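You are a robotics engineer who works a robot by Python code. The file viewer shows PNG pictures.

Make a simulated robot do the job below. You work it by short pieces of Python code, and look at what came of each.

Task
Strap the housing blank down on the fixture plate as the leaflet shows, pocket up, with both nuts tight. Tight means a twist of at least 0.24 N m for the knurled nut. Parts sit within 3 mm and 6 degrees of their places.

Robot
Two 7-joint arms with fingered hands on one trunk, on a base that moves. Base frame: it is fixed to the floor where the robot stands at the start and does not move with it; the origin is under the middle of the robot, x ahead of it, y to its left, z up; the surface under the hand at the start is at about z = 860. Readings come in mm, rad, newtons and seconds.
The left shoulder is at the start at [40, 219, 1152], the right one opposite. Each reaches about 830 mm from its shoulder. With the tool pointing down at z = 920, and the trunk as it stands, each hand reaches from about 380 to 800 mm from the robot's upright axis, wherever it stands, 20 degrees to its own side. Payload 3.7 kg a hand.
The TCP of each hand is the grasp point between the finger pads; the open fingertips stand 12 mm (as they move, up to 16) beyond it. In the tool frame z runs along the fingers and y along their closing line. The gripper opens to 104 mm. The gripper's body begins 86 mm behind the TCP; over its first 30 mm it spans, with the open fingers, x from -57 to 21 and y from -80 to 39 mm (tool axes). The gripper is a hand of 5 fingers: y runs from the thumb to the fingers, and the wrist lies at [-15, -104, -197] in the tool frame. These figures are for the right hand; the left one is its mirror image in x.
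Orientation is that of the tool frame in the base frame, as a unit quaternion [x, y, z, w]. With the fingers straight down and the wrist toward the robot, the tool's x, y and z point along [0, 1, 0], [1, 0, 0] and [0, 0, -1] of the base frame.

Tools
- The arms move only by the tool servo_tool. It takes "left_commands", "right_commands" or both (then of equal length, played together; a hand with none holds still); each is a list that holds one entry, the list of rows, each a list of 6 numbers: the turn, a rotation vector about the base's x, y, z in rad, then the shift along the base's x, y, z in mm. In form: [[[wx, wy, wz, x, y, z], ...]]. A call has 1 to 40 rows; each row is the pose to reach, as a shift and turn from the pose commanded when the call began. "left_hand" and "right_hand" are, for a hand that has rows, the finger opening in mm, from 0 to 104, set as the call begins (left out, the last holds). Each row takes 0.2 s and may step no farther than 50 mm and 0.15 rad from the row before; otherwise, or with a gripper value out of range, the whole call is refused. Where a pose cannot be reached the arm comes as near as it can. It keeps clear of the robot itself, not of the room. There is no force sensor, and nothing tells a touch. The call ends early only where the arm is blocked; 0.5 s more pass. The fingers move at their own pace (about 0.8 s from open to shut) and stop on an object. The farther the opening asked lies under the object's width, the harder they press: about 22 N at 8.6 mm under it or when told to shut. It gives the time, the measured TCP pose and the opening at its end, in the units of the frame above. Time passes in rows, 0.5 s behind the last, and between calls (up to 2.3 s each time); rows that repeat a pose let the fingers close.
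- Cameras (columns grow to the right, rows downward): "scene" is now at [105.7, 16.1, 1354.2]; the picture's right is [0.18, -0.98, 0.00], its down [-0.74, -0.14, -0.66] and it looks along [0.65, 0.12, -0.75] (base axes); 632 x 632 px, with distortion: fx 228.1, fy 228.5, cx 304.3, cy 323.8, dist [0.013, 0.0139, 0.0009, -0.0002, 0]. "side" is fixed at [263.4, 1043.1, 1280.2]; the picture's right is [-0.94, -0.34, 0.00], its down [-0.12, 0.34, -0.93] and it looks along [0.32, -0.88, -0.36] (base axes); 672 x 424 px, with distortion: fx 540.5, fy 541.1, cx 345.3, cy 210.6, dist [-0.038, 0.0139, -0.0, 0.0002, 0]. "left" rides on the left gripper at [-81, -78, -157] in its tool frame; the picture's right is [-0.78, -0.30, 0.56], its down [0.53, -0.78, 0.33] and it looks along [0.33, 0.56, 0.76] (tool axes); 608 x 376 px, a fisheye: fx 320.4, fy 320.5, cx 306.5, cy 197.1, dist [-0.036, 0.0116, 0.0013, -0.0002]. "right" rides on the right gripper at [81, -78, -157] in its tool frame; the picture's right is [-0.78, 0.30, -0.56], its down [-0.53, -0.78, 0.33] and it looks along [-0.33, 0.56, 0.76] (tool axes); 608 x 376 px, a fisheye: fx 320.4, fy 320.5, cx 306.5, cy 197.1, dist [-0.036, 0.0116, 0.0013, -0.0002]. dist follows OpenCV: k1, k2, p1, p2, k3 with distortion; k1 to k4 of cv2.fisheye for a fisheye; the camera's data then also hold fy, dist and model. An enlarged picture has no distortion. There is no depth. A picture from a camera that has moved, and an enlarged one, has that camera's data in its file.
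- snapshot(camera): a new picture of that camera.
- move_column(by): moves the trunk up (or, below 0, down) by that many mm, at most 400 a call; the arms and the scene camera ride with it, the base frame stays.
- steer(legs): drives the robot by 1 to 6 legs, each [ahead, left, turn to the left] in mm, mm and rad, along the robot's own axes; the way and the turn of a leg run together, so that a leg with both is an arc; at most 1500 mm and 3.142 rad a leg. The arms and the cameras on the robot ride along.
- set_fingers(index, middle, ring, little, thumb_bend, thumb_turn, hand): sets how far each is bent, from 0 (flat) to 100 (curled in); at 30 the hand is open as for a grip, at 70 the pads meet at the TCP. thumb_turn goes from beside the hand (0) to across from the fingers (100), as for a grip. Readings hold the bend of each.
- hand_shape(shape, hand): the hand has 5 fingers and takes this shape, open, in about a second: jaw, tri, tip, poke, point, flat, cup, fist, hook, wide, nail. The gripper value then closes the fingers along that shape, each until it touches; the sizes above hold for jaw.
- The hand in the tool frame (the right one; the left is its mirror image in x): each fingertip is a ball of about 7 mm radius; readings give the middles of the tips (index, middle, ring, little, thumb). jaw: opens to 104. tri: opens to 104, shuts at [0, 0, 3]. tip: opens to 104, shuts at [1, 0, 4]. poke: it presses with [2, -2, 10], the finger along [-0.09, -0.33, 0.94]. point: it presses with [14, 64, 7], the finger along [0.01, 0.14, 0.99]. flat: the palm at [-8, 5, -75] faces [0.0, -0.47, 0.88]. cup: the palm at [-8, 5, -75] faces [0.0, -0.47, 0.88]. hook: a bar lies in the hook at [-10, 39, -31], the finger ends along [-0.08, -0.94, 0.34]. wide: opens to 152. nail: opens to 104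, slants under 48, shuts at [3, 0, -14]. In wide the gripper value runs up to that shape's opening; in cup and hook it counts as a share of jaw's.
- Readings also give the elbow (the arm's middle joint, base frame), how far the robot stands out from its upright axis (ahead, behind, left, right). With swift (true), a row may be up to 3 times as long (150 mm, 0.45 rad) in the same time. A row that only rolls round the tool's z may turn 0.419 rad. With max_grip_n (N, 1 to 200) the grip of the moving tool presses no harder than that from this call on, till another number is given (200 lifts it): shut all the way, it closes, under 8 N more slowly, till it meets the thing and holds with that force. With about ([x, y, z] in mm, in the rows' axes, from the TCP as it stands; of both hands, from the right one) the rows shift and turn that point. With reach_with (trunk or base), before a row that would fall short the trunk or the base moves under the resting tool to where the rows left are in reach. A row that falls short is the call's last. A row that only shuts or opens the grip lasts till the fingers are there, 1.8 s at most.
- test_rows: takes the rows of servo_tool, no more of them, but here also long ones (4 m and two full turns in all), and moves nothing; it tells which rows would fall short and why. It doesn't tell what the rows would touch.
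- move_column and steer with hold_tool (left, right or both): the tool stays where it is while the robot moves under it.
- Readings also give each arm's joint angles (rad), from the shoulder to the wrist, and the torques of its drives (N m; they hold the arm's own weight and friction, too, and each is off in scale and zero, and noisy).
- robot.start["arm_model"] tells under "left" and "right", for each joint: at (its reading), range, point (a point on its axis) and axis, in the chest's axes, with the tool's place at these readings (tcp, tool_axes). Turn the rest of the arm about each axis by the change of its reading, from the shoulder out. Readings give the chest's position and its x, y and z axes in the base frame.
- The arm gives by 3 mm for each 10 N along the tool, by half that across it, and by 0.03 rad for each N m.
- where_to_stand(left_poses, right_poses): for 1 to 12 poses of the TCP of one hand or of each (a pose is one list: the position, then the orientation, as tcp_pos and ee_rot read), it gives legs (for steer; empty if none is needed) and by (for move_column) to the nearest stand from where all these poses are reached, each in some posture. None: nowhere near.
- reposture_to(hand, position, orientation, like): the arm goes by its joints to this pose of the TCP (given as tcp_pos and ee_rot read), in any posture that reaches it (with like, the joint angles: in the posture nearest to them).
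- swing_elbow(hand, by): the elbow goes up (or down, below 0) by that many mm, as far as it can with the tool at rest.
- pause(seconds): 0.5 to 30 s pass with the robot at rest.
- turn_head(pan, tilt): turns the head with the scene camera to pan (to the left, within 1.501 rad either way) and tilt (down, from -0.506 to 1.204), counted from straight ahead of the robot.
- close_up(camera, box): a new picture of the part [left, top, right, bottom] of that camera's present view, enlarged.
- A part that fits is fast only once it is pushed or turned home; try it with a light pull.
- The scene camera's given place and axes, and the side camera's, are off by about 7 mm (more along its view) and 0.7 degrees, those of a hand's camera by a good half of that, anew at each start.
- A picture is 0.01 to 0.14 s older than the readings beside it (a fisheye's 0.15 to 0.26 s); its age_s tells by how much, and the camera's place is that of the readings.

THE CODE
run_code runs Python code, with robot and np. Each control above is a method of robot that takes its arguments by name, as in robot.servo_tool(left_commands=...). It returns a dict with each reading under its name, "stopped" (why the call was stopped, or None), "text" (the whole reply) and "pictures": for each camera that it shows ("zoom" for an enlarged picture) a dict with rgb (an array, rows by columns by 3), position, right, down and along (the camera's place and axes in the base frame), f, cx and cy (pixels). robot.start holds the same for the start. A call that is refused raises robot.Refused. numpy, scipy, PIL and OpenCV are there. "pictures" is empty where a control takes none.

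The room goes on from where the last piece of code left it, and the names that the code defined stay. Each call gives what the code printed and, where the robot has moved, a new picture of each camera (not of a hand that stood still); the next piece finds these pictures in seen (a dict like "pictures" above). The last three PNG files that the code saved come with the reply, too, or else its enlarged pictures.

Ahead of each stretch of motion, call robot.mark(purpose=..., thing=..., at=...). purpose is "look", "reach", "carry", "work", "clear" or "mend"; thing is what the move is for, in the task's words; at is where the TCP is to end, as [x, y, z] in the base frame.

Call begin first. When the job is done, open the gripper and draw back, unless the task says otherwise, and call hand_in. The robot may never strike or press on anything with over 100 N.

Request:
begin()

```text
The code runs in /workdir/runs/start0.
time_s: 0.0
left_tcp_pos: [452.2, 239.1, 1171.3]
left_ee_rot: [0.708, 0.707, -0.001, 0.0]
left_finger_gap: 103.6
left_shape: jaw
left_bend: [30.0, 30.0, 30.0, 30.0, 30.0, 97.0]
left_fingertips: [[-5.6, 58.3, 2.0], [11.3, 58.9, 5.0], [27.8, 59.9, 0.1], [42.5, 57.4, -19.1], [0.1, -59.7, 1.5]]
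left_joint angles: [1.553, 0.834, -0.73, 1.946, 1.257, -1.998, 0.855]
left_joint torques: [16.26, -0.28, 2.77, -1.19, -0.94, 0.38, 0.09]
left_elbow: [261.9, 443.9, 1162.1]
right_tcp_pos: [528.0, -164.1, 1110.8]
right_ee_rot: [0.707, 0.707, -0.001, -0.002]
right_finger_gap: 103.9
right_shape: jaw
right_bend: [30.0, 30.0, 30.0, 30.0, 30.0, 97.0]
right_fingertips: [[6.6, 57.5, 3.4], [-11.3, 59.0, 4.1], [-28.0, 58.1, 0.0], [-42.6, 56.4, -18.3], [-0.7, -58.5, 2.7]]
right_joint angles: [1.316, 0.469, -0.637, 1.785, 0.81, -2.014, 0.749]
right_joint torques: [14.41, 0.17, 2.38, 2.35, -0.74, 0.51, 0.15]
right_elbow: [325.1, -351.3, 1097.0]
trunk travel left (down, up): [-389.0, 83.0]
robot x, y, heading: [-4.6, -0.9, -0.001]
stands out: [604.0, 351.0, 525.0, 428.0]
chest position: [3.6, 0.8, 1151.7]
chest axes: [[1.0, 0.0, -0.0024], [0.0, 1.0, -0.0005], [0.0024, 0.0005, 1.0]]
head pan, tilt: [0.185, 0.845]
at 0 s; pictures: scene, right, left, side
```

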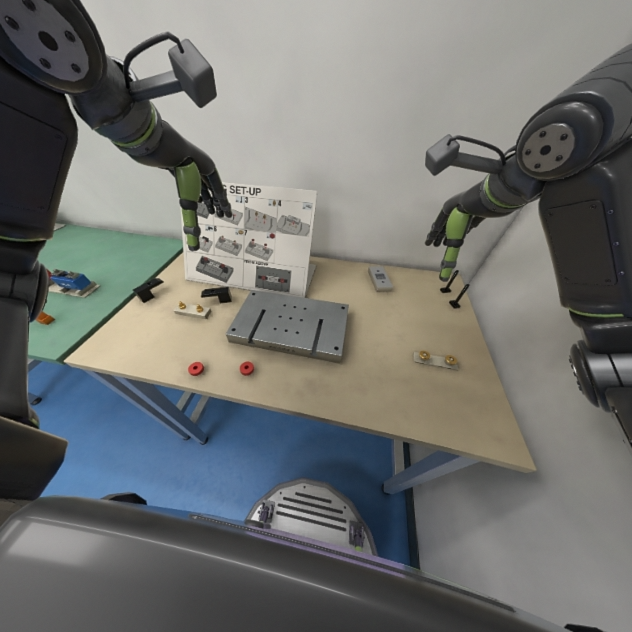

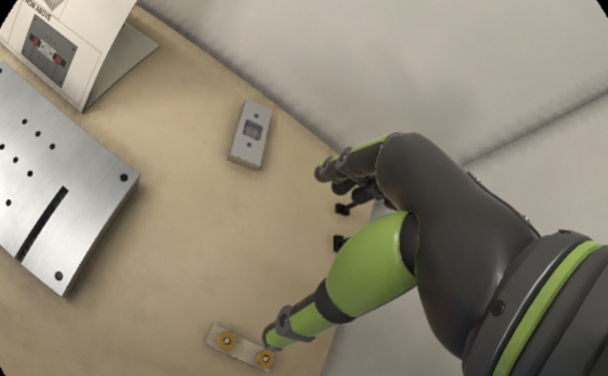

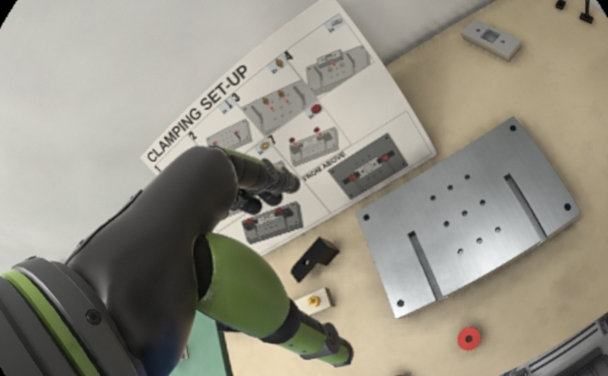

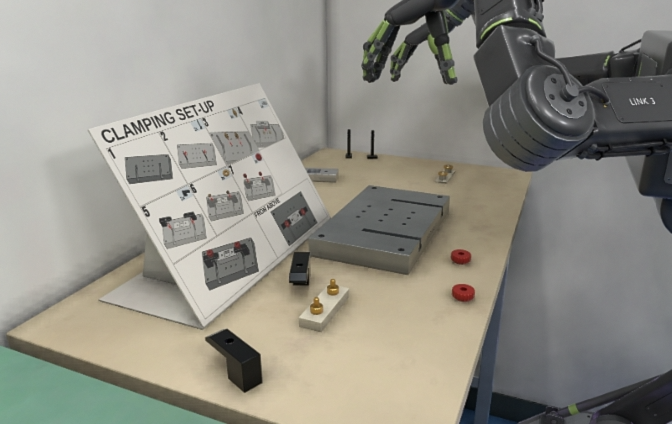

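```python
from PIL import Image
import cv2
print(robot.start.keys())
print(robot.start['pictures']['scene'].keys())
r=robot.close_up(camera='side',box=[80,75,340,335]); print(r['text'])
r=robot.close_up(camera='scene',box=[175,175,325,305]); print(r['text'])
r=robot.close_up(camera='left',box=[130,0,450,270]); print(r['text'])
```

```text
dict_keys(['stopped', 'text', 'time_s', 'left_tcp_pos', 'left_ee_rot', 'left_finger_gap', 'left_shape', 'left_bend', 'left_fingertips', 'left_joint angles', 'left_joint torques', 'left_elbow', 'right_tcp_pos', 'right_ee_rot', 'right_finger_gap', 'right_shape', 'right_bend', 'right_fingertips', 'right_joint angles', 'right_joint torques', 'right_elbow', 'trunk travel left (down, up)', 'robot x, y, heading', 'stands out', 'chest position', 'chest axes', 'head pan, tilt', 'pictures', 'arm_model'])
dict_keys(['position', 'right', 'down', 'along', 'f', 'cx', 'cy', 'fy', 'dist', 'model', 'age_s', 'rgb'])
1.61 times; it has an f, cx and cy of its own
4.23 times; it has an f, cx and cy of its own
1.43 times; it has an f, cx and cy of its own
at 0 s; pictures: 002_zoom.png, 003_zoom.png, 004_zoom.png
```

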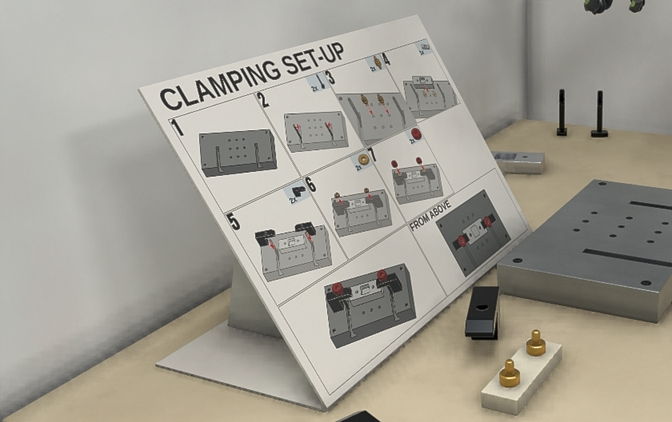

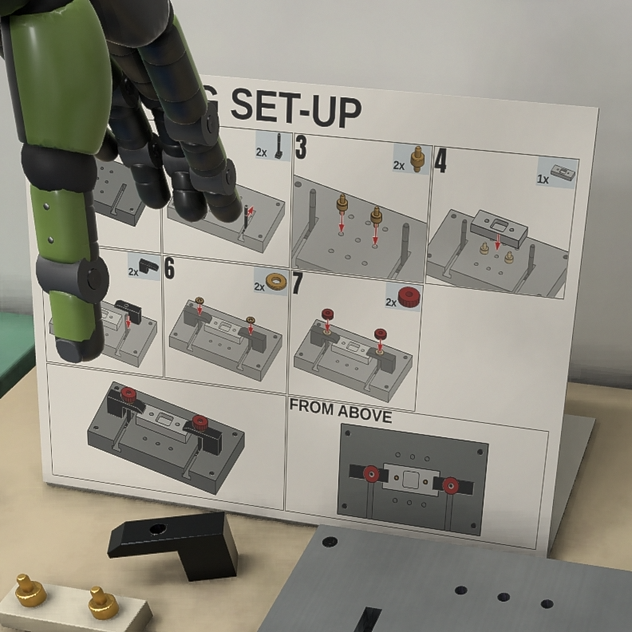

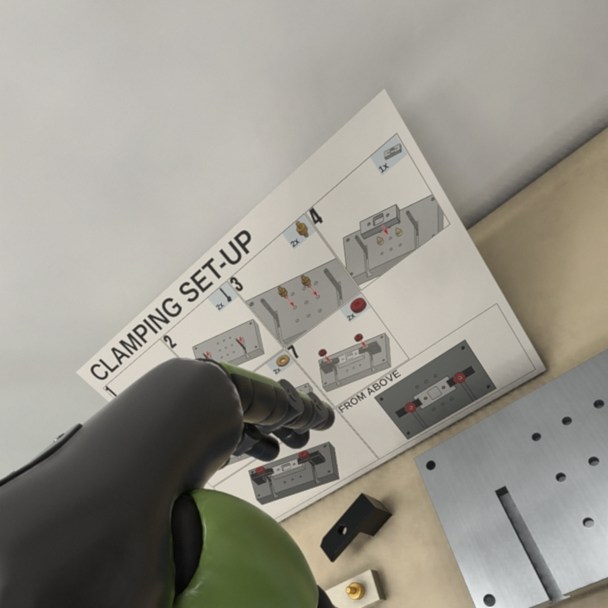

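```python
def cu(cam,box,name=None,scale=1):
    r=robot.close_up(camera=cam,box=[int(b) for b in box]); p=r['pictures']['zoom']
    if name:
        im=Image.fromarray(p['rgb']); 
        if scale!=1: im=im.resize((int(im.width*scale),int(im.height*scale)),Image.LANCZOS)
        im.save(name)
    return p
cu('side',[110,110,220,200],'a.png',1.6)
cu('scene',[240,200,320,250],'b.png',1.6)
cu('scene',[190,232,300,300],'c.png',1.6)
```

```text
at 0 s; pictures: a.png, b.png, c.png
```

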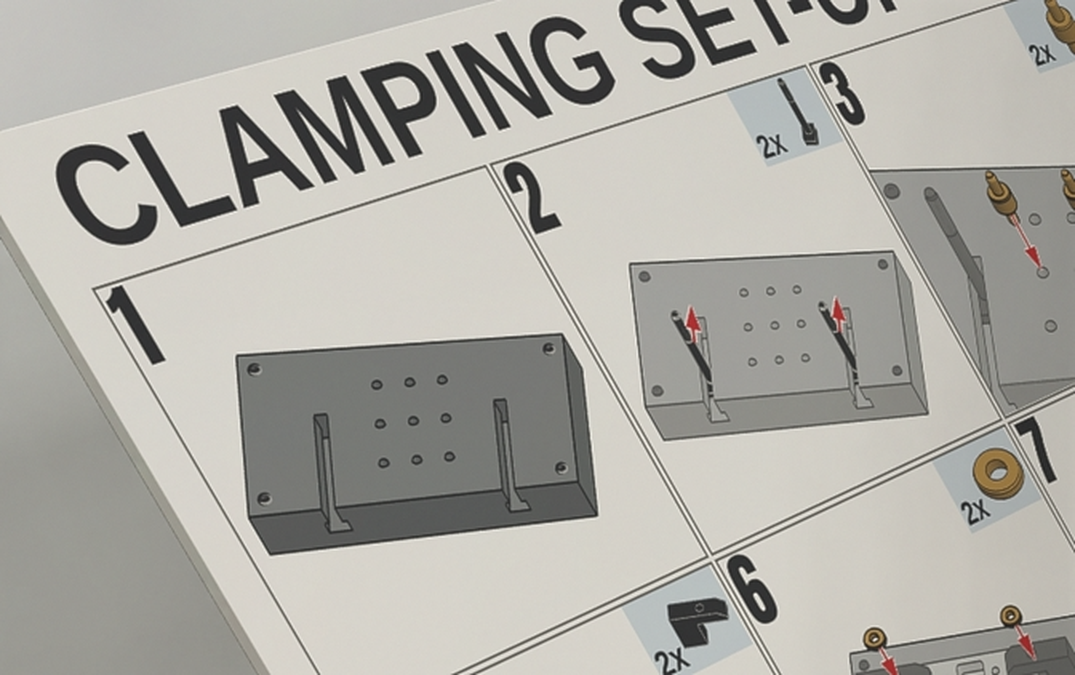

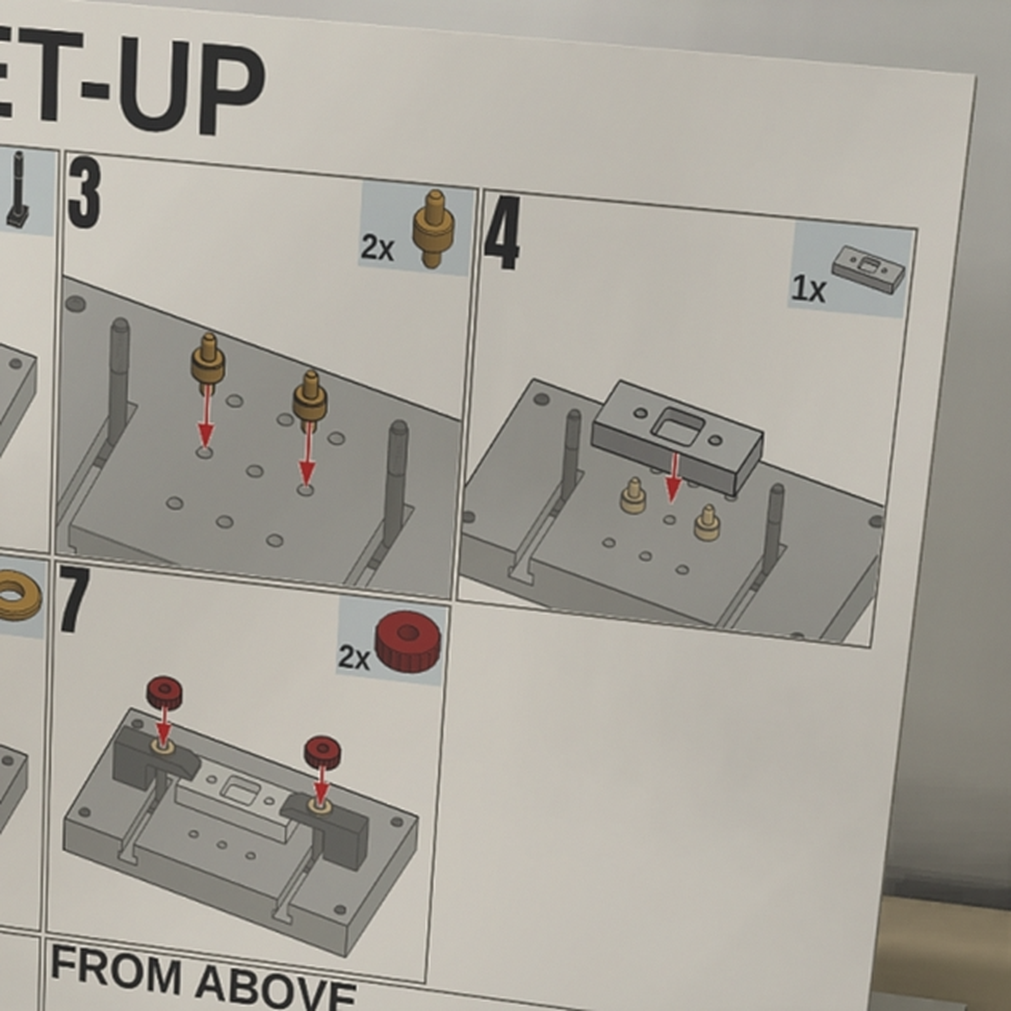

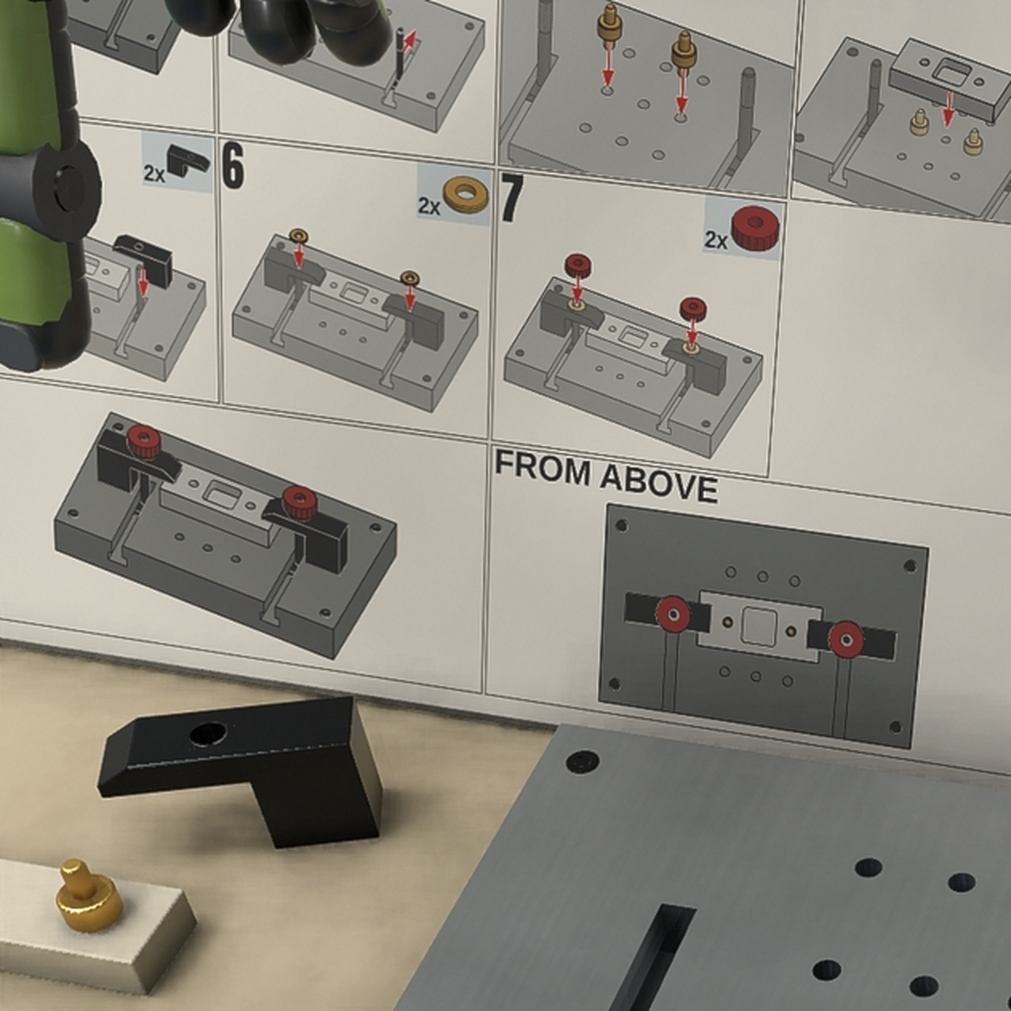

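```python
Z={}
Z['sc_plate']=cu('scene',[220,265,355,400],'a.png',1.6)
Z['sc_left']=cu('scene',[125,265,245,385],'b.png',1.6)
Z['sc_right']=cu('scene',[360,255,480,375],'c.png',1.6)
for k,p in Z.items(): print(k,{a:b for a,b in p.items() if a!='rgb'},p['rgb'].shape)
```

```text
sc_plate {'position': array([ 105.7,   16.1, 1354.2]), 'right': array([ 1.840e-01, -9.829e-01,  1.000e-04]), 'down': array([-0.737 , -0.138 , -0.6616]), 'along': array([ 0.6504,  0.1217, -0.7498]), 'f': 1069.5, 'cx': 394.3, 'cy': 275.6, 'age_s': 0.108} (632, 632, 3)
sc_left {'position': array([ 105.7,   16.1, 1354.2]), 'right': array([ 1.840e-01, -9.829e-01,  1.000e-04]), 'down': array([-0.737 , -0.138 , -0.6616]), 'along': array([ 0.6504,  0.1217, -0.7498]), 'f': 1206.1, 'cx': 940.0, 'cy': 309.7, 'age_s': 0.108} (632, 632, 3)
sc_right {'position': array([ 105.7,   16.1, 1354.2]), 'right': array([ 1.840e-01, -9.829e-01,  1.000e-04]), 'down': array([-0.737 , -0.138 , -0.6616]), 'along': array([ 0.6504,  0.1217, -0.7498]), 'f': 1205.3, 'cx': -289.8, 'cy': 362.4, 'age_s': 0.108} (632, 632, 3)
at 0 s; pictures: a.png, b.png, c.png
```

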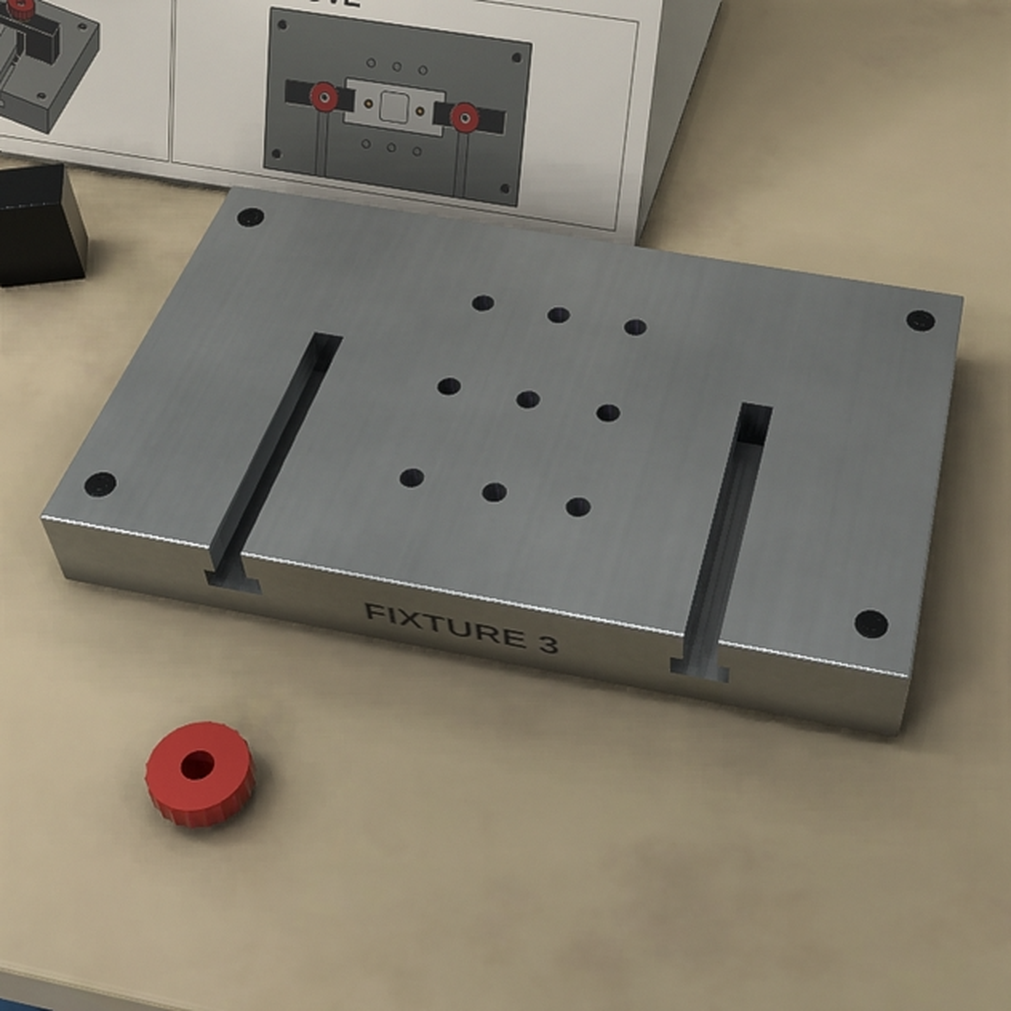

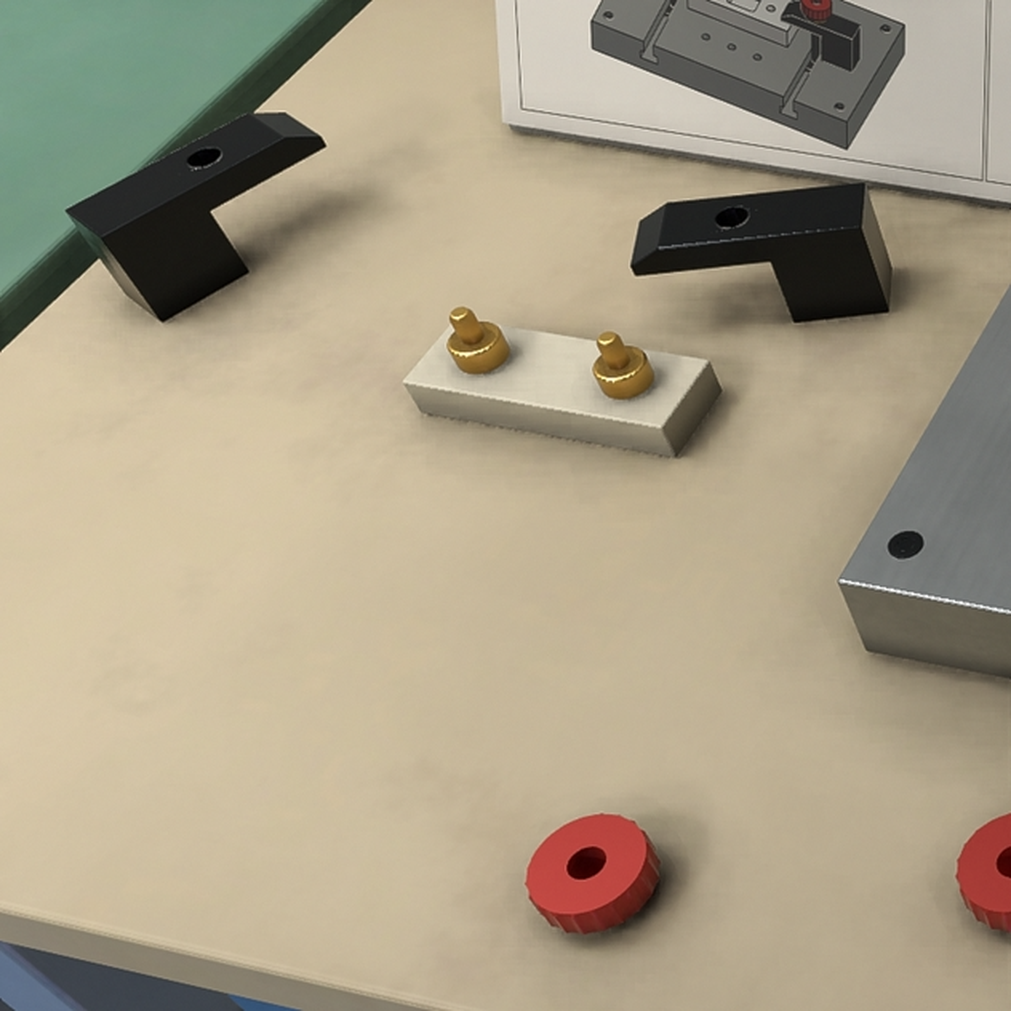

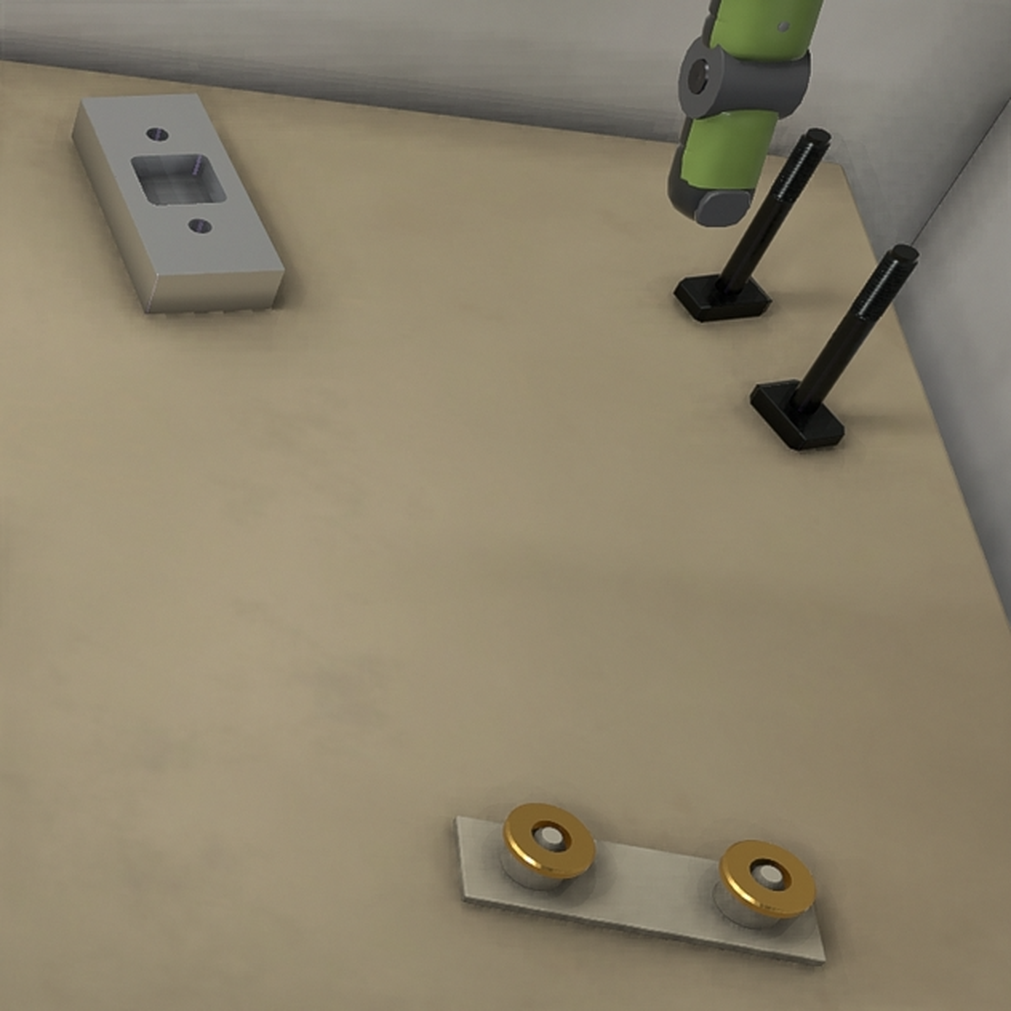

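```python
Z['si_plate']=cu('side',[300,170,480,290],'a.png',1.6)
Z['si_left']=cu('side',[190,240,390,400],'b.png',1.6)
Z['si_right']=cu('side',[295,110,470,200],'c.png',1.6)
for k,p in Z.items(): print(k,{a:b for a,b in p.items() if a!='rgb'},p['rgb'].shape)
```

```text
sc_plate {'position': array([ 105.7,   16.1, 1354.2]), 'right': array([ 1.840e-01, -9.829e-01,  1.000e-04]), 'down': array([-0.737 , -0.138 , -0.6616]), 'along': array([ 0.6504,  0.1217, -0.7498]), 'f': 1069.5, 'cx': 394.3, 'cy': 275.6, 'age_s': 0.108} (632, 632, 3)
sc_left {'position': array([ 105.7,   16.1, 1354.2]), 'right': array([ 1.840e-01, -9.829e-01,  1.000e-04]), 'down': array([-0.737 , -0.138 , -0.6616]), 'along': array([ 0.6504,  0.1217, -0.7498]), 'f': 1206.1, 'cx': 940.0, 'cy': 309.7, 'age_s': 0.108} (632, 632, 3)
sc_right {'position': array([ 105.7,   16.1, 1354.2]), 'right': array([ 1.840e-01, -9.829e-01,  1.000e-04]), 'down': array([-0.737 , -0.138 , -0.6616]), 'along': array([ 0.6504,  0.1217, -0.7498]), 'f': 1205.3, 'cx': -289.8, 'cy': 362.4, 'age_s': 0.108} (632, 632, 3)
si_plate {'position': array([ 263.4, 1043.1, 1280.2]), 'right': array([-0.9409, -0.3388,  0.    ]), 'down': array([-0.1226,  0.3406, -0.9322]), 'along': array([ 0.3158, -0.877 , -0.362 ]), 'f': 1898.5, 'cx': 178.4, 'cy': 142.8, 'age_s': 0.131} (422, 672, 3)
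si_left {'position': array([ 263.4, 1043.1, 1280.2]), 'right': array([-0.9409, -0.3388,  0.    ]), 'down': array([-0.1226,  0.3406, -0.9322]), 'along': array([ 0.3158, -0.877 , -0.362 ]), 'f': 1416.4, 'cx': 482.1, 'cy': -77.1, 'age_s': 0.131} (422, 672, 3)
si_right {'position': array([ 263.4, 1043.1, 1280.2]), 'right': array([-0.9409, -0.3388,  0.    ]), 'down': array([-0.1226,  0.3406, -0.9322]), 'along': array([ 0.3158, -0.877 , -0.362 ]), 'f': 2070.6, 'cx': 192.9, 'cy': 424.5, 'age_s': 0.131} (422, 672, 3)
at 0 s; pictures: a.png, b.png, c.png
```

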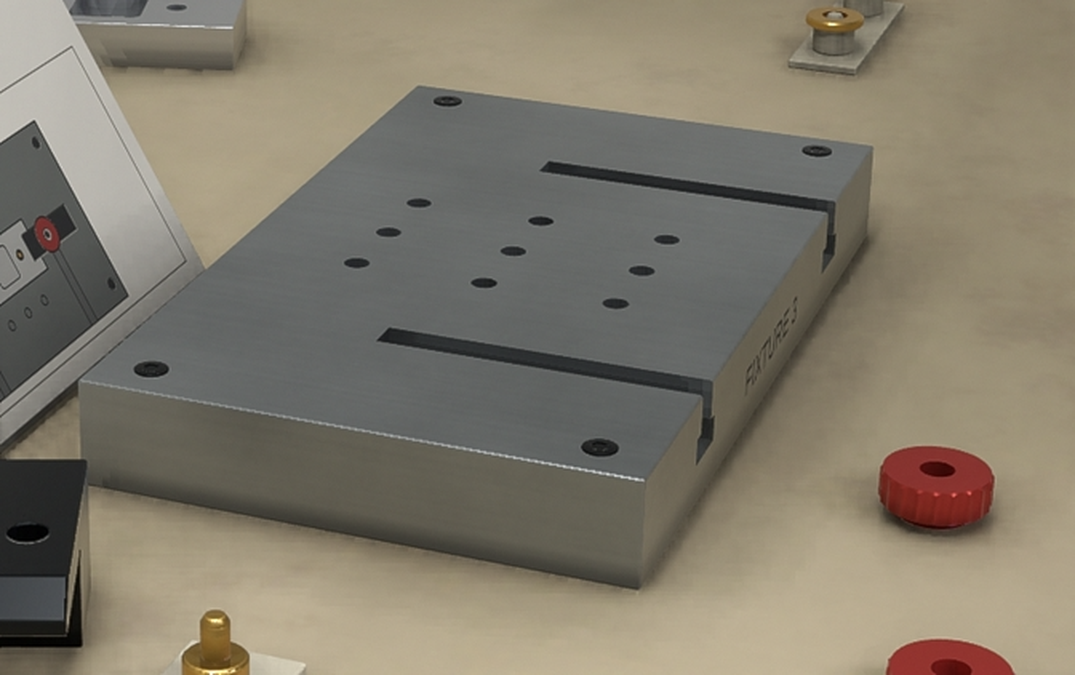

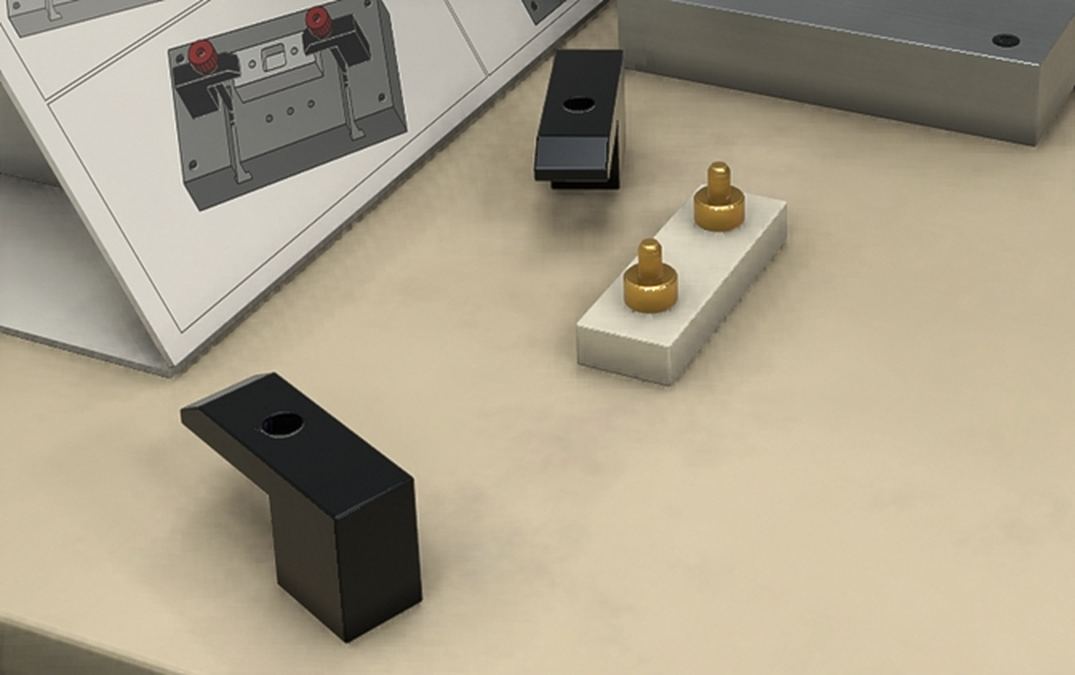

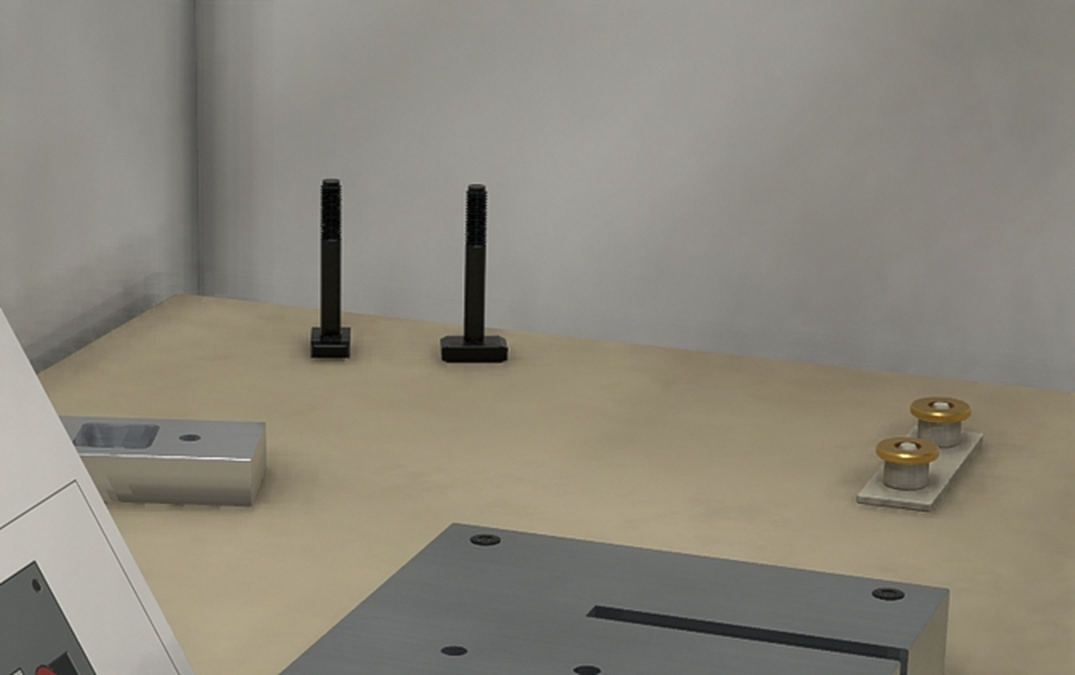

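```python
Z['l_plate']=cu('left',[350,105,590,345],'a.png',1.6)
Z['r_plate']=cu('right',[0,60,160,310],'b.png',1.6)
Z['r_right']=cu('right',[190,90,400,376],'c.png',1.6)
for k in ['l_plate','r_plate','r_right']: p=Z[k]; print(k,{a:b for a,b in p.items() if a!='rgb'},p['rgb'].shape)
import json
print(robot.start['arm_model'])
```

```text
l_plate {'position': array([ 375.7,  158.4, 1327.3]), 'right': array([-0.2974, -0.7754, -0.557 ]), 'down': array([-0.7762,  0.536 , -0.3317]), 'along': array([ 0.5559,  0.3338, -0.7614]), 'f': 462.9, 'cx': -63.6, 'cy': 229.1, 'age_s': 0.21} (608, 608, 3)
r_plate {'position': array([ 451.4,  -79.8, 1267.9]), 'right': array([ 0.2967, -0.7761,  0.5565]), 'down': array([-0.7769, -0.535 , -0.3318]), 'along': array([ 0.5552, -0.3339, -0.7617]), 'f': 451.1, 'cx': 795.7, 'cy': 339.6, 'age_s': 0.239} (608, 608, 3)
r_right {'position': array([ 451.4,  -79.8, 1267.9]), 'right': array([ 0.2967, -0.7761,  0.5565]), 'down': array([-0.7769, -0.535 , -0.3318]), 'along': array([ 0.5552, -0.3339, -0.7617]), 'f': 585.1, 'cx': 331.2, 'cy': 215.0, 'age_s': 0.239} (608, 608, 3)
{'left': {'at': [1.55369, 0.83497, -0.72902, 1.94552, 1.25646, -1.99823, 0.85539], 'range': [[-1.15192, 2.96706], [-0.40143, 2.56563], [-2.56563, 2.56563], [0.03491, 2.51327], [-2.86234, 2.86234], [-2.00713, 2.00713], [-3.00197, 3.00197]], 'point': [[37.2, 150.0, 0.8], [37.2, 218.5, 0.8], [101.1, 289.1, -0.1], [260.2, 444.7, 12.5], [297.4, 390.8, 82.5], [342.0, 253.9, 219.9], [375.3, 253.9, 176.1]], 'axis': [[0.0, -1.0, -0.0005], [0.0148, -0.0005, 0.9999], [-0.6711, -0.7413, 0.0095], [0.543, -0.5003, -0.6745], [-0.224, 0.6878, -0.6905], [-0.6018, -0.6549, -0.4571], [-0.6048, -0.0001, 0.7964]], 'slides': [False, False, False, False, False, False, False], 'tcp': [447.2, 238.9, 23.1], 'tool_axes':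 [[0.0011, 1.0, 0.001], [1.0, -0.0011, 0.0037], [0.0037, 0.001, -1.0]]}, 'right': {'at': [1.31545, 0.47002, -0.63774, 1.78495, 0.81036, -2.01394, 0.7491], 'range': [[-1.15192, 2.96706], [-0.40143, 2.56563], [-2.56563, 2.56563], [0.03491, 2.51327], [-2.86234, 2.86234], [-2.00713, 2.00713], [-3.00197, 3.00197]], 'point': [[37.2, -151.2, 0.6], [37.2, -219.7, 0.6], [119.4, -262.8, -20.7], [320.3, -352.7, -56.1], [364.3, -301.7, 12.1], [417.6, -179.4, 159.8], [450.9, -179.4, 116.0]], 'axis': [[0.0, -1.0, -0.0005], [-0.2503, 0.0005, -0.9682], [0.8632, -0.4527, -0.2234], [-0.2032, -0.7167, 0.6671], [0.2681, 0.6146, 0.7419], [0.5422, -0.7328, 0.4111], [0.6045, 0.0003, -0.7966]], 'slides': [False, False, False, False, False, False, False], 'tcp': [522.7, -164.3, -37.1], 'tool_axes': [[0.0004, 1.0, 0.0007], [1.0, -0.0004, 0.0033], [0.0033, 0.0007, -1.0]]}}
at 0 s; pictures: a.png, b.png, c.png
```

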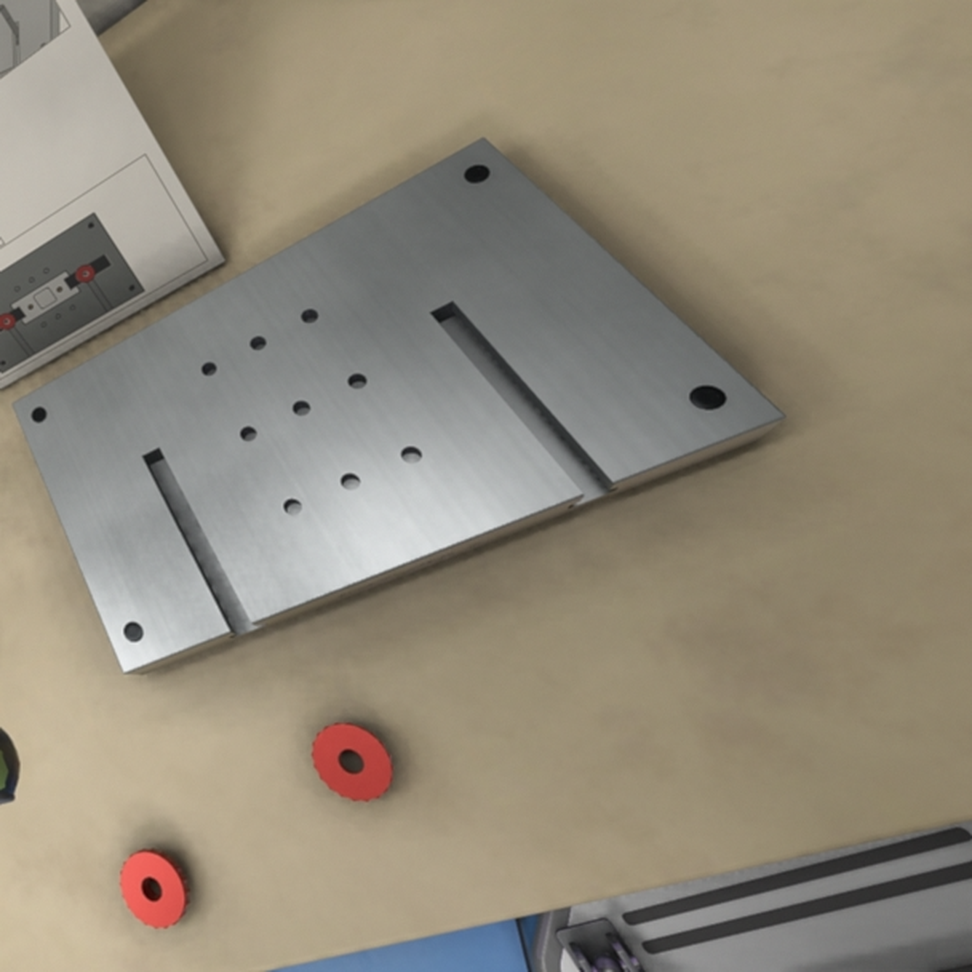

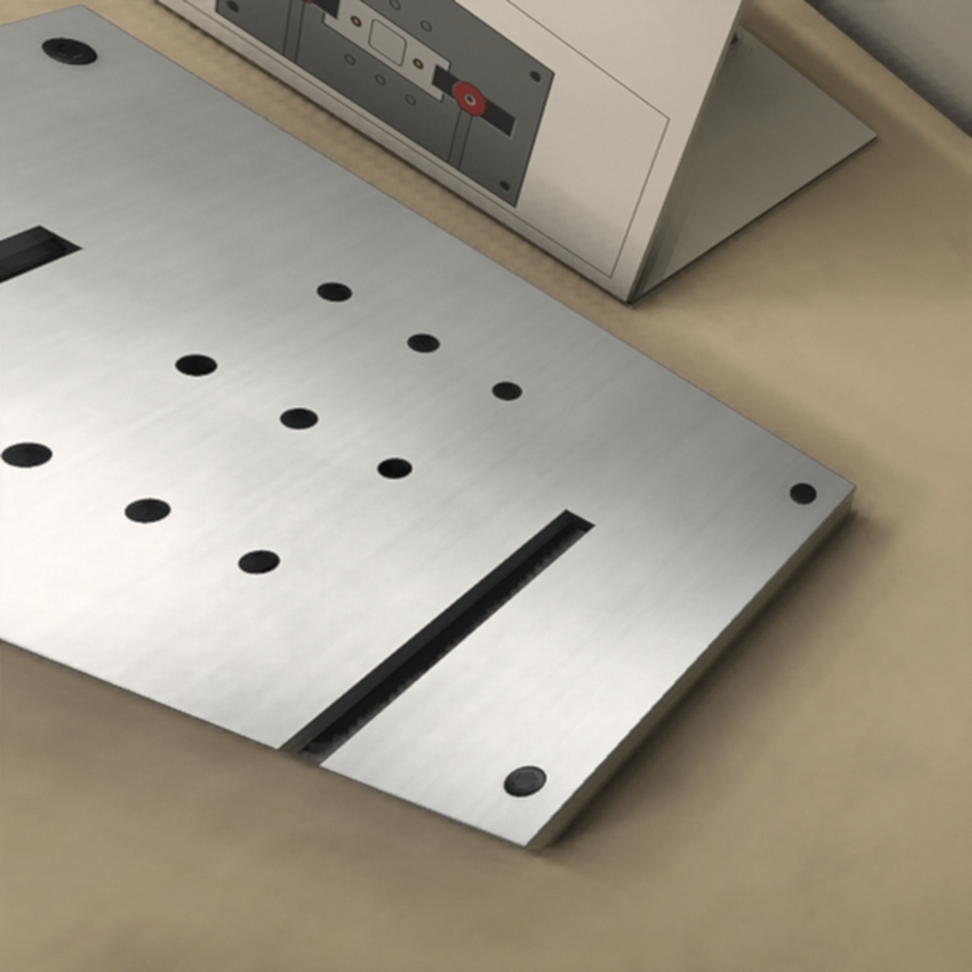

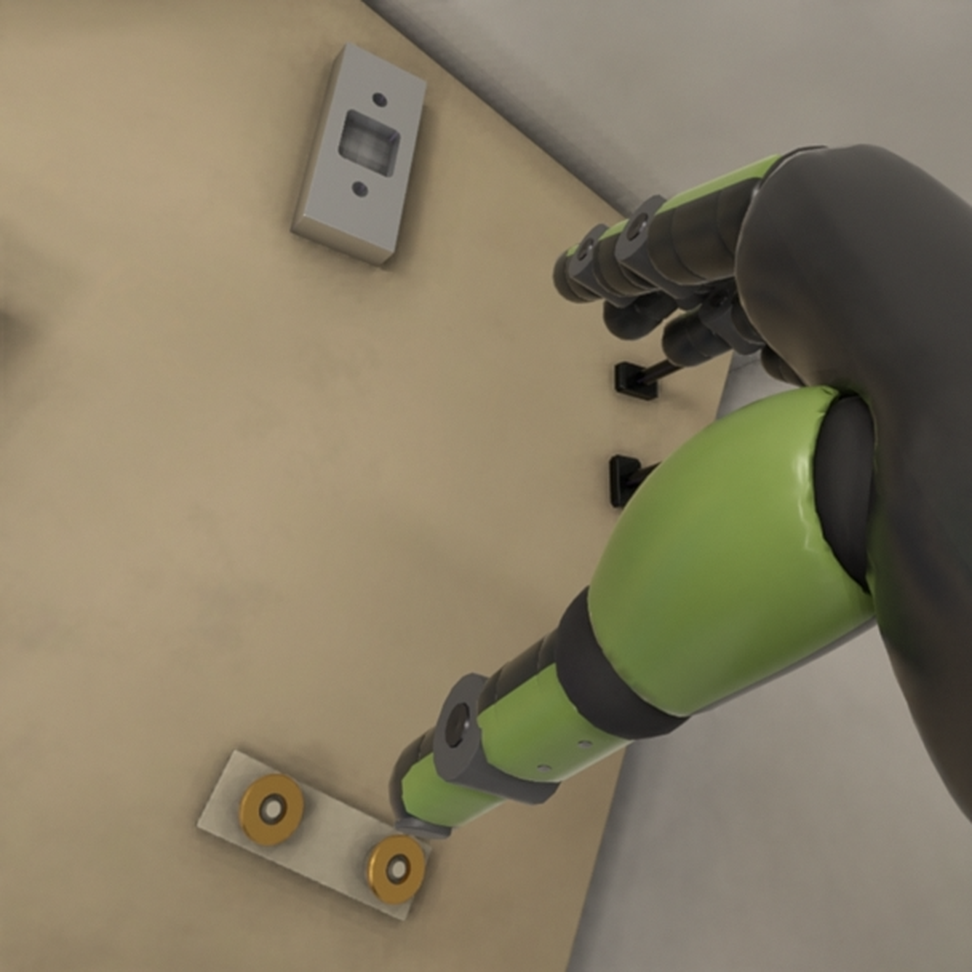

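```python
from scipy.spatial.transform import Rotation as Rot
from scipy.optimize import least_squares
np.set_printoptions(precision=2,suppress=True,linewidth=160)
def un(p,s=1.6): return (np.array(p,float)+0.5)/s-0.5
def refine(img,uv,r=9):
    g=img.astype(float).mean(2); u,v=uv
    for it in range(2):
        x0,y0=int(round(u))-r,int(round(v))-r
        x0=max(x0,0);y0=max(y0,0)
        w=g[y0:y0+2*r+1,x0:x0+2*r+1]
        bg=np.median(np.r_[w[0],w[-1],w[:,0],w[:,-1]]); lo=np.percentile(w,4)
        m=np.clip((bg-w)/(bg-lo)*2.5-0.6,0,1)
        yy,xx=np.mgrid[:w.shape[0],:w.shape[1]]
        u,v=x0+(m*xx).sum()/m.sum(),y0+(m*yy).sum()/m.sum()
    return np.array([u,v])
raw={
'sc_plate':dict(h20=(483,303),h21=(558,315),h22=(635,327),h10=(448,386),h11=(527,399),h12=(608,412),h00=(411,478),h01=(494,492),h02=(578,507),FL=(250,217),FR=(920,320),NL=(100,484),NR=(871,624),cFL=(232,186),cFR=(963,296),cNL=(41,516),cNR=(909,676),n1=(198,765),sLl=(315,332),sLr=(343,336),sRl=(742,403),sRr=(772,406)),
'si_plate':dict(h22=(418,203),h21=(388,232),h20=(356,263),h12=(540,221),h11=(513,251),h10=(483,283),h02=(666,240),h01=(641,271),h00=(615,303),FR=(447,101),NR=(816,151),FL=(151,369),NL=(599,447),cFR=(419,85),cNR=(873,146),cFL=(79,380),cNL=(644,481),n1=(938,469),n2=(951,669),sLl=(376,342),sLr=(388,327),sRl=(540,171),sRr=(549,161)),
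'l_plate':dict(h20=(209,369),h21=(258,343),h22=(309,316),h10=(248,434),h11=(301,408),h12=(357,381),h00=(292,506),h01=(350,481),h02=(411,454),FL=(38,414),FR=(477,173),NL=(133,631),NR=(707,397),n1=(351,761),n2=(151,889),cFR=(484,138),cNR=(785,416),cNL=(124,671),sRl=(430,313),sRr=(453,301)),
'r_plate':dict(h20=(334,292),h21=(423,343),h22=(507,391),h10=(196,365),h11=(298,418),h12=(394,468),h00=(27,454),h01=(147,510),h02=(258,562),FL=(69,51),FR=(803,493),NR=(525,781),sRl=(567,509),sRr=(595,525),sLl=(41,225),sLr=(82,248),cFR=(855,485),cNR=(526,846)),
'sc_right':dict(kf=(157,134),kn=(200,226),w1=(552,836),w2=(770,876),b1=(818,134),b2=(905,251)),
'r_right':dict(kf=(379,100),kn=(360,189),w1=(273,809),w2=(399,869)),
'si_right':dict(kn=(189,437),w1=(907,446),w2=(941,405),b1=(331,181),b2=(477,187)),
'sc_left':dict(c1=(732,217),c2=(204,157),p1=(609,337),p2=(460,312),n2=(586,863)),
'si_left':dict(c1=(578,103),c2=(282,423),p1=(719,165),p2=(650,242)),
}
camof={'sc':'scene','si':'side','l':'left','r':'right'}
for k,p in Z.items(): p['cam']=camof[k.split('_')[0]]
OBS=[]
for k,d in raw.items():
    for n,uv in d.items():
        q=un(uv)
        if (n[0]=='h' and k!='l_plate'):
            q2=refine(Z[k]['rgb'],q,r=18 if k=='r_plate' else 11)
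            if np.linalg.norm(q2-q)<1.5:q=q2
        OBS.append((k,n,q))
CAL={c:np.zeros(6) for c in camof.values()}
def campose(p,cal=None):
    c=(cal or CAL)[p['cam']]
    R=np.c_[p['right'],p['down'],p['along']]; U,_,Vt=np.linalg.svd(R); R=U@Vt
    return np.array(p['position'])+R@c[:3], R@Rot.from_rotvec(c[3:]).as_matrix()
def proj(p,X,cal=None):
    o,R=campose(p,cal); q=(np.array(X,float)-o)@R
    return np.stack([p['cx']+p['f']*q[...,0]/q[...,2],p['cy']+p['f']*q[...,1]/q[...,2]],-1)
def ray(p,uv):
    o,R=campose(p); d=R@np.array([(uv[0]-p['cx'])/p['f'],(uv[1]-p['cy'])/p['f'],1]); return o,d/np.linalg.norm(d)
def onz(p,uv,z):
    o,d=ray(p,uv); return o+d*(z-o[2])/d[2]
def tri(lst):
    A=np.zeros((3,3));b=np.zeros(3)
    for p,uv in lst:
        o,d=ray(p,uv);M=np.eye(3)-np.outer(d,d);A+=M;b+=M@o
    return np.linalg.solve(A,b)
names=sorted({n for _,n,_ in OBS})
P={n:tri([(Z[k],q) for k,m,q in OBS if m==n]) for n in names}
cams=['scene','side','left','right']
sig={'scene':[4,4,7,.007,.007,.007],'side':[4,4,7,.007,.007,.007],'left':[2,2,3.5,.004,.004,.004],'right':[2,2,3.5,.004,.004,.004]}
platepts=[n for n in names if n[0] in 'hs' or n[:2] in('cF','cN')]
def res(x):
    cal={c:x[6*i:6*i+6] for i,c in enumerate(cams)}; X=dict(zip(names,x[25:].reshape(-1,3)))
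    r=[(proj(Z[k],X[n],cal)-q)/(0.4 if n[0]=='h' else 0.8) for k,n,q in OBS]
    r+=[cal[c]/sig[c] for c in cams]
    r+=[np.array([(X[n][2]-x[24])/0.1 for n in platepts])]
    return np.concatenate(r)
x0=np.r_[np.zeros(24),890,np.concatenate([P[n] for n in names])]
s=least_squares(res,x0,loss='soft_l1',x_scale='jac')
for i,c in enumerate(cams): CAL[c]=s.x[6*i:6*i+6]; print(c,CAL[c][:3],np.degrees(CAL[c][3:]))
P=dict(zip(names,s.x[25:].reshape(-1,3)))
for n in names: print(n,P[n],[ (k,np.round(proj(Z[k],P[n])-q,1).tolist()) for k,m,q in OBS if m==n])
```

```text
scene [ 0.57 -1.91  6.14] [ 0.02 -0.03  0.16]
side [-1.45  0.67 -5.09] [-0.56 -0.48 -0.18]
left [ 0.15 -2.85 -0.31] [-0.   -0.01 -0.66]
right [-1.76  1.88 -4.42] [-0.18 -0.26  0.17]
FL [597.96 263.86 894.57] [('sc_plate', [0.1, -0.1]), ('si_plate', [-0.3, -0.1]), ('l_plate', [0.7, 0.4]), ('r_plate', [-0.1, -0.0])]
FR [587.41  -5.63 894.45] [('sc_plate', [0.1, -0.0]), ('si_plate', [-0.0, -0.3]), ('l_plate', [-0.4, 0.6]), ('r_plate', [0.2, 0.2])]
NL [454.34 269.36 894.57] [('sc_plate', [0.1, -0.1]), ('si_plate', [0.2, 0.1]), ('l_plate', [-0.1, -0.0])]
NR [443.63   0.   894.26] [('sc_plate', [-0.2, -0.1]), ('si_plate', [0.3, -0.0]), ('l_plate', [-0.1, 0.1]), ('r_plate', [0.3, 0.1])]
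b1 [ 762.68 -329.01  937.3 ] [('sc_right', [-0.0, 0.2]), ('si_right', [-0.1, -0.3])]
b2 [ 697.9  -341.27  937.26] [('sc_right', [-0.0, 0.3]), ('si_right', [-0.2, -0.4])]
c1 [583.2  385.85 900.41] [('sc_left', [0.0, -0.2]), ('si_left', [0.2, 0.2])]
c2 [579.35 592.6  900.68] [('sc_left', [0.0, -0.1]), ('si_left', [0.0, 0.0])]
cFL [615.71 277.9  894.12] [('sc_plate', [-0.1, -0.3]), ('si_plate', [0.2, -0.2])]
cFR [603.66 -20.65 894.13] [('sc_plate', [-0.4, 0.2]), ('si_plate', [-0.2, -0.3]), ('l_plate', [-0.2, -0.1]), ('r_plate', [0.3, 0.6])]
cNL [437.36 284.08 894.11] [('sc_plate', [-0.0, 0.0]), ('si_plate', [-0.2, -1.3]), ('l_plate', [-0.2, 0.7])]
cNR [425.7  -13.78 894.12] [('sc_plate', [-0.1, 0.0]), ('si_plate', [-0.6, -0.6]), ('l_plate', [0.1, -0.5]), ('r_plate', [-0.5, 0.4])]
h00 [477.01 163.53 894.14] [('sc_plate', [-0.0, -0.0]), ('si_plate', [-0.0, 0.1]), ('l_plate', [0.1, 0.2]), ('r_plate', [0.0, -0.1])]
h01 [475.82 133.57 894.14] [('sc_plate', [0.0, -0.0]), ('si_plate', [0.2, 0.1]), ('l_plate', [-0.1, 0.0]), ('r_plate', [0.1, -0.1])]
h02 [474.62 103.62 894.14] [('sc_plate', [0.0, 0.0]), ('si_plate', [0.0, -0.0]), ('l_plate', [-0.0, 0.2]), ('r_plate', [0.1, -0.1])]
h10 [521.92 161.77 894.14] [('sc_plate', [-0.0, 0.0]), ('si_plate', [-0.0, 0.1]), ('l_plate', [0.1, -0.3]), ('r_plate', [-0.0, 0.0])]
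h11 [520.76 131.84 894.14] [('sc_plate', [-0.0, 0.0]), ('si_plate', [0.0, 0.1]), ('l_plate', [0.0, -0.1]), ('r_plate', [0.0, -0.0])]
h12 [519.57 101.9  894.13] [('sc_plate', [-0.0, 0.0]), ('si_plate', [0.1, 0.0]), ('l_plate', [0.0, -0.1]), ('r_plate', [0.0, -0.1])]
h20 [566.86 160.01 894.14] [('sc_plate', [0.0, 0.0]), ('si_plate', [-0.0, 0.1]), ('l_plate', [-0.0, -0.1]), ('r_plate', [-0.0, 0.0])]
h21 [565.69 130.09 894.14] [('sc_plate', [0.1, 0.0]), ('si_plate', [0.0, 0.1]), ('l_plate', [-0.1, 0.0]), ('r_plate', [-0.0, -0.0])]
h22 [564.49 100.16 894.13] [('sc_plate', [-0.0, -0.0]), ('si_plate', [-0.1, 0.0]), ('l_plate', [0.3, -0.0]), ('r_plate', [-0.1, -0.1])]
kf [ 807.13 -112.23  878.41] [('sc_right', [0.1, 0.1]), ('r_right', [-0.1, -0.1])]
kn [ 749.68 -127.24  878.04] [('sc_right', [0.2, -0.3]), ('r_right', [-0.1, -0.0]), ('si_right', [0.2, 0.3])]
n1 [365.1  205.37 873.19] [('sc_plate', [-0.0, 0.1]), ('si_plate', [-0.2, -0.1]), ('l_plate', [0.1, 0.1])]
n2 [342.5  324.81 873.28] [('si_plate', [0.1, 0.1]), ('l_plate', [-0.1, -0.1]), ('sc_left', [0.0, -0.1])]
p1 [521.74 402.96 895.88] [('sc_left', [-0.0, 0.2]), ('si_left', [-0.2, -0.2])]
p2 [523.73 459.16 896.18] [('sc_left', [-0.0, 0.2]), ('si_left', [-0.1, -0.1])]
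sLl [540.25 218.5  894.11] [('sc_plate', [0.1, -0.1]), ('si_plate', [-0.2, -0.9]), ('r_plate', [-0.3, 0.2])]
sLr [539.78 207.56 894.15] [('sc_plate', [-0.2, 0.2]), ('si_plate', [0.1, 0.4]), ('r_plate', [0.2, -0.0])]
sRl [533.35  54.81 894.12] [('sc_plate', [0.2, -0.4]), ('si_plate', [-0.3, -0.1]), ('l_plate', [0.1, -0.4]), ('r_plate', [-0.6, 0.5])]
sRr [533.04  43.84 894.14] [('sc_plate', [0.1, 0.6]), ('si_plate', [-0.2, -0.1]), ('l_plate', [-0.4, 0.0]), ('r_plate', [0.1, 0.1])]
w1 [ 477.11 -216.51  877.87] [('sc_right', [-0.2, -0.0]), ('r_right', [0.3, -0.1]), ('si_right', [0.4, 0.1])]
w2 [ 474.56 -276.34  877.64] [('sc_right', [0.3, -0.5]), ('r_right', [-0.4, 0.2]), ('si_right', [0.1, 0.5])]
at 0 s; pictures: none, as the robot has not moved
```

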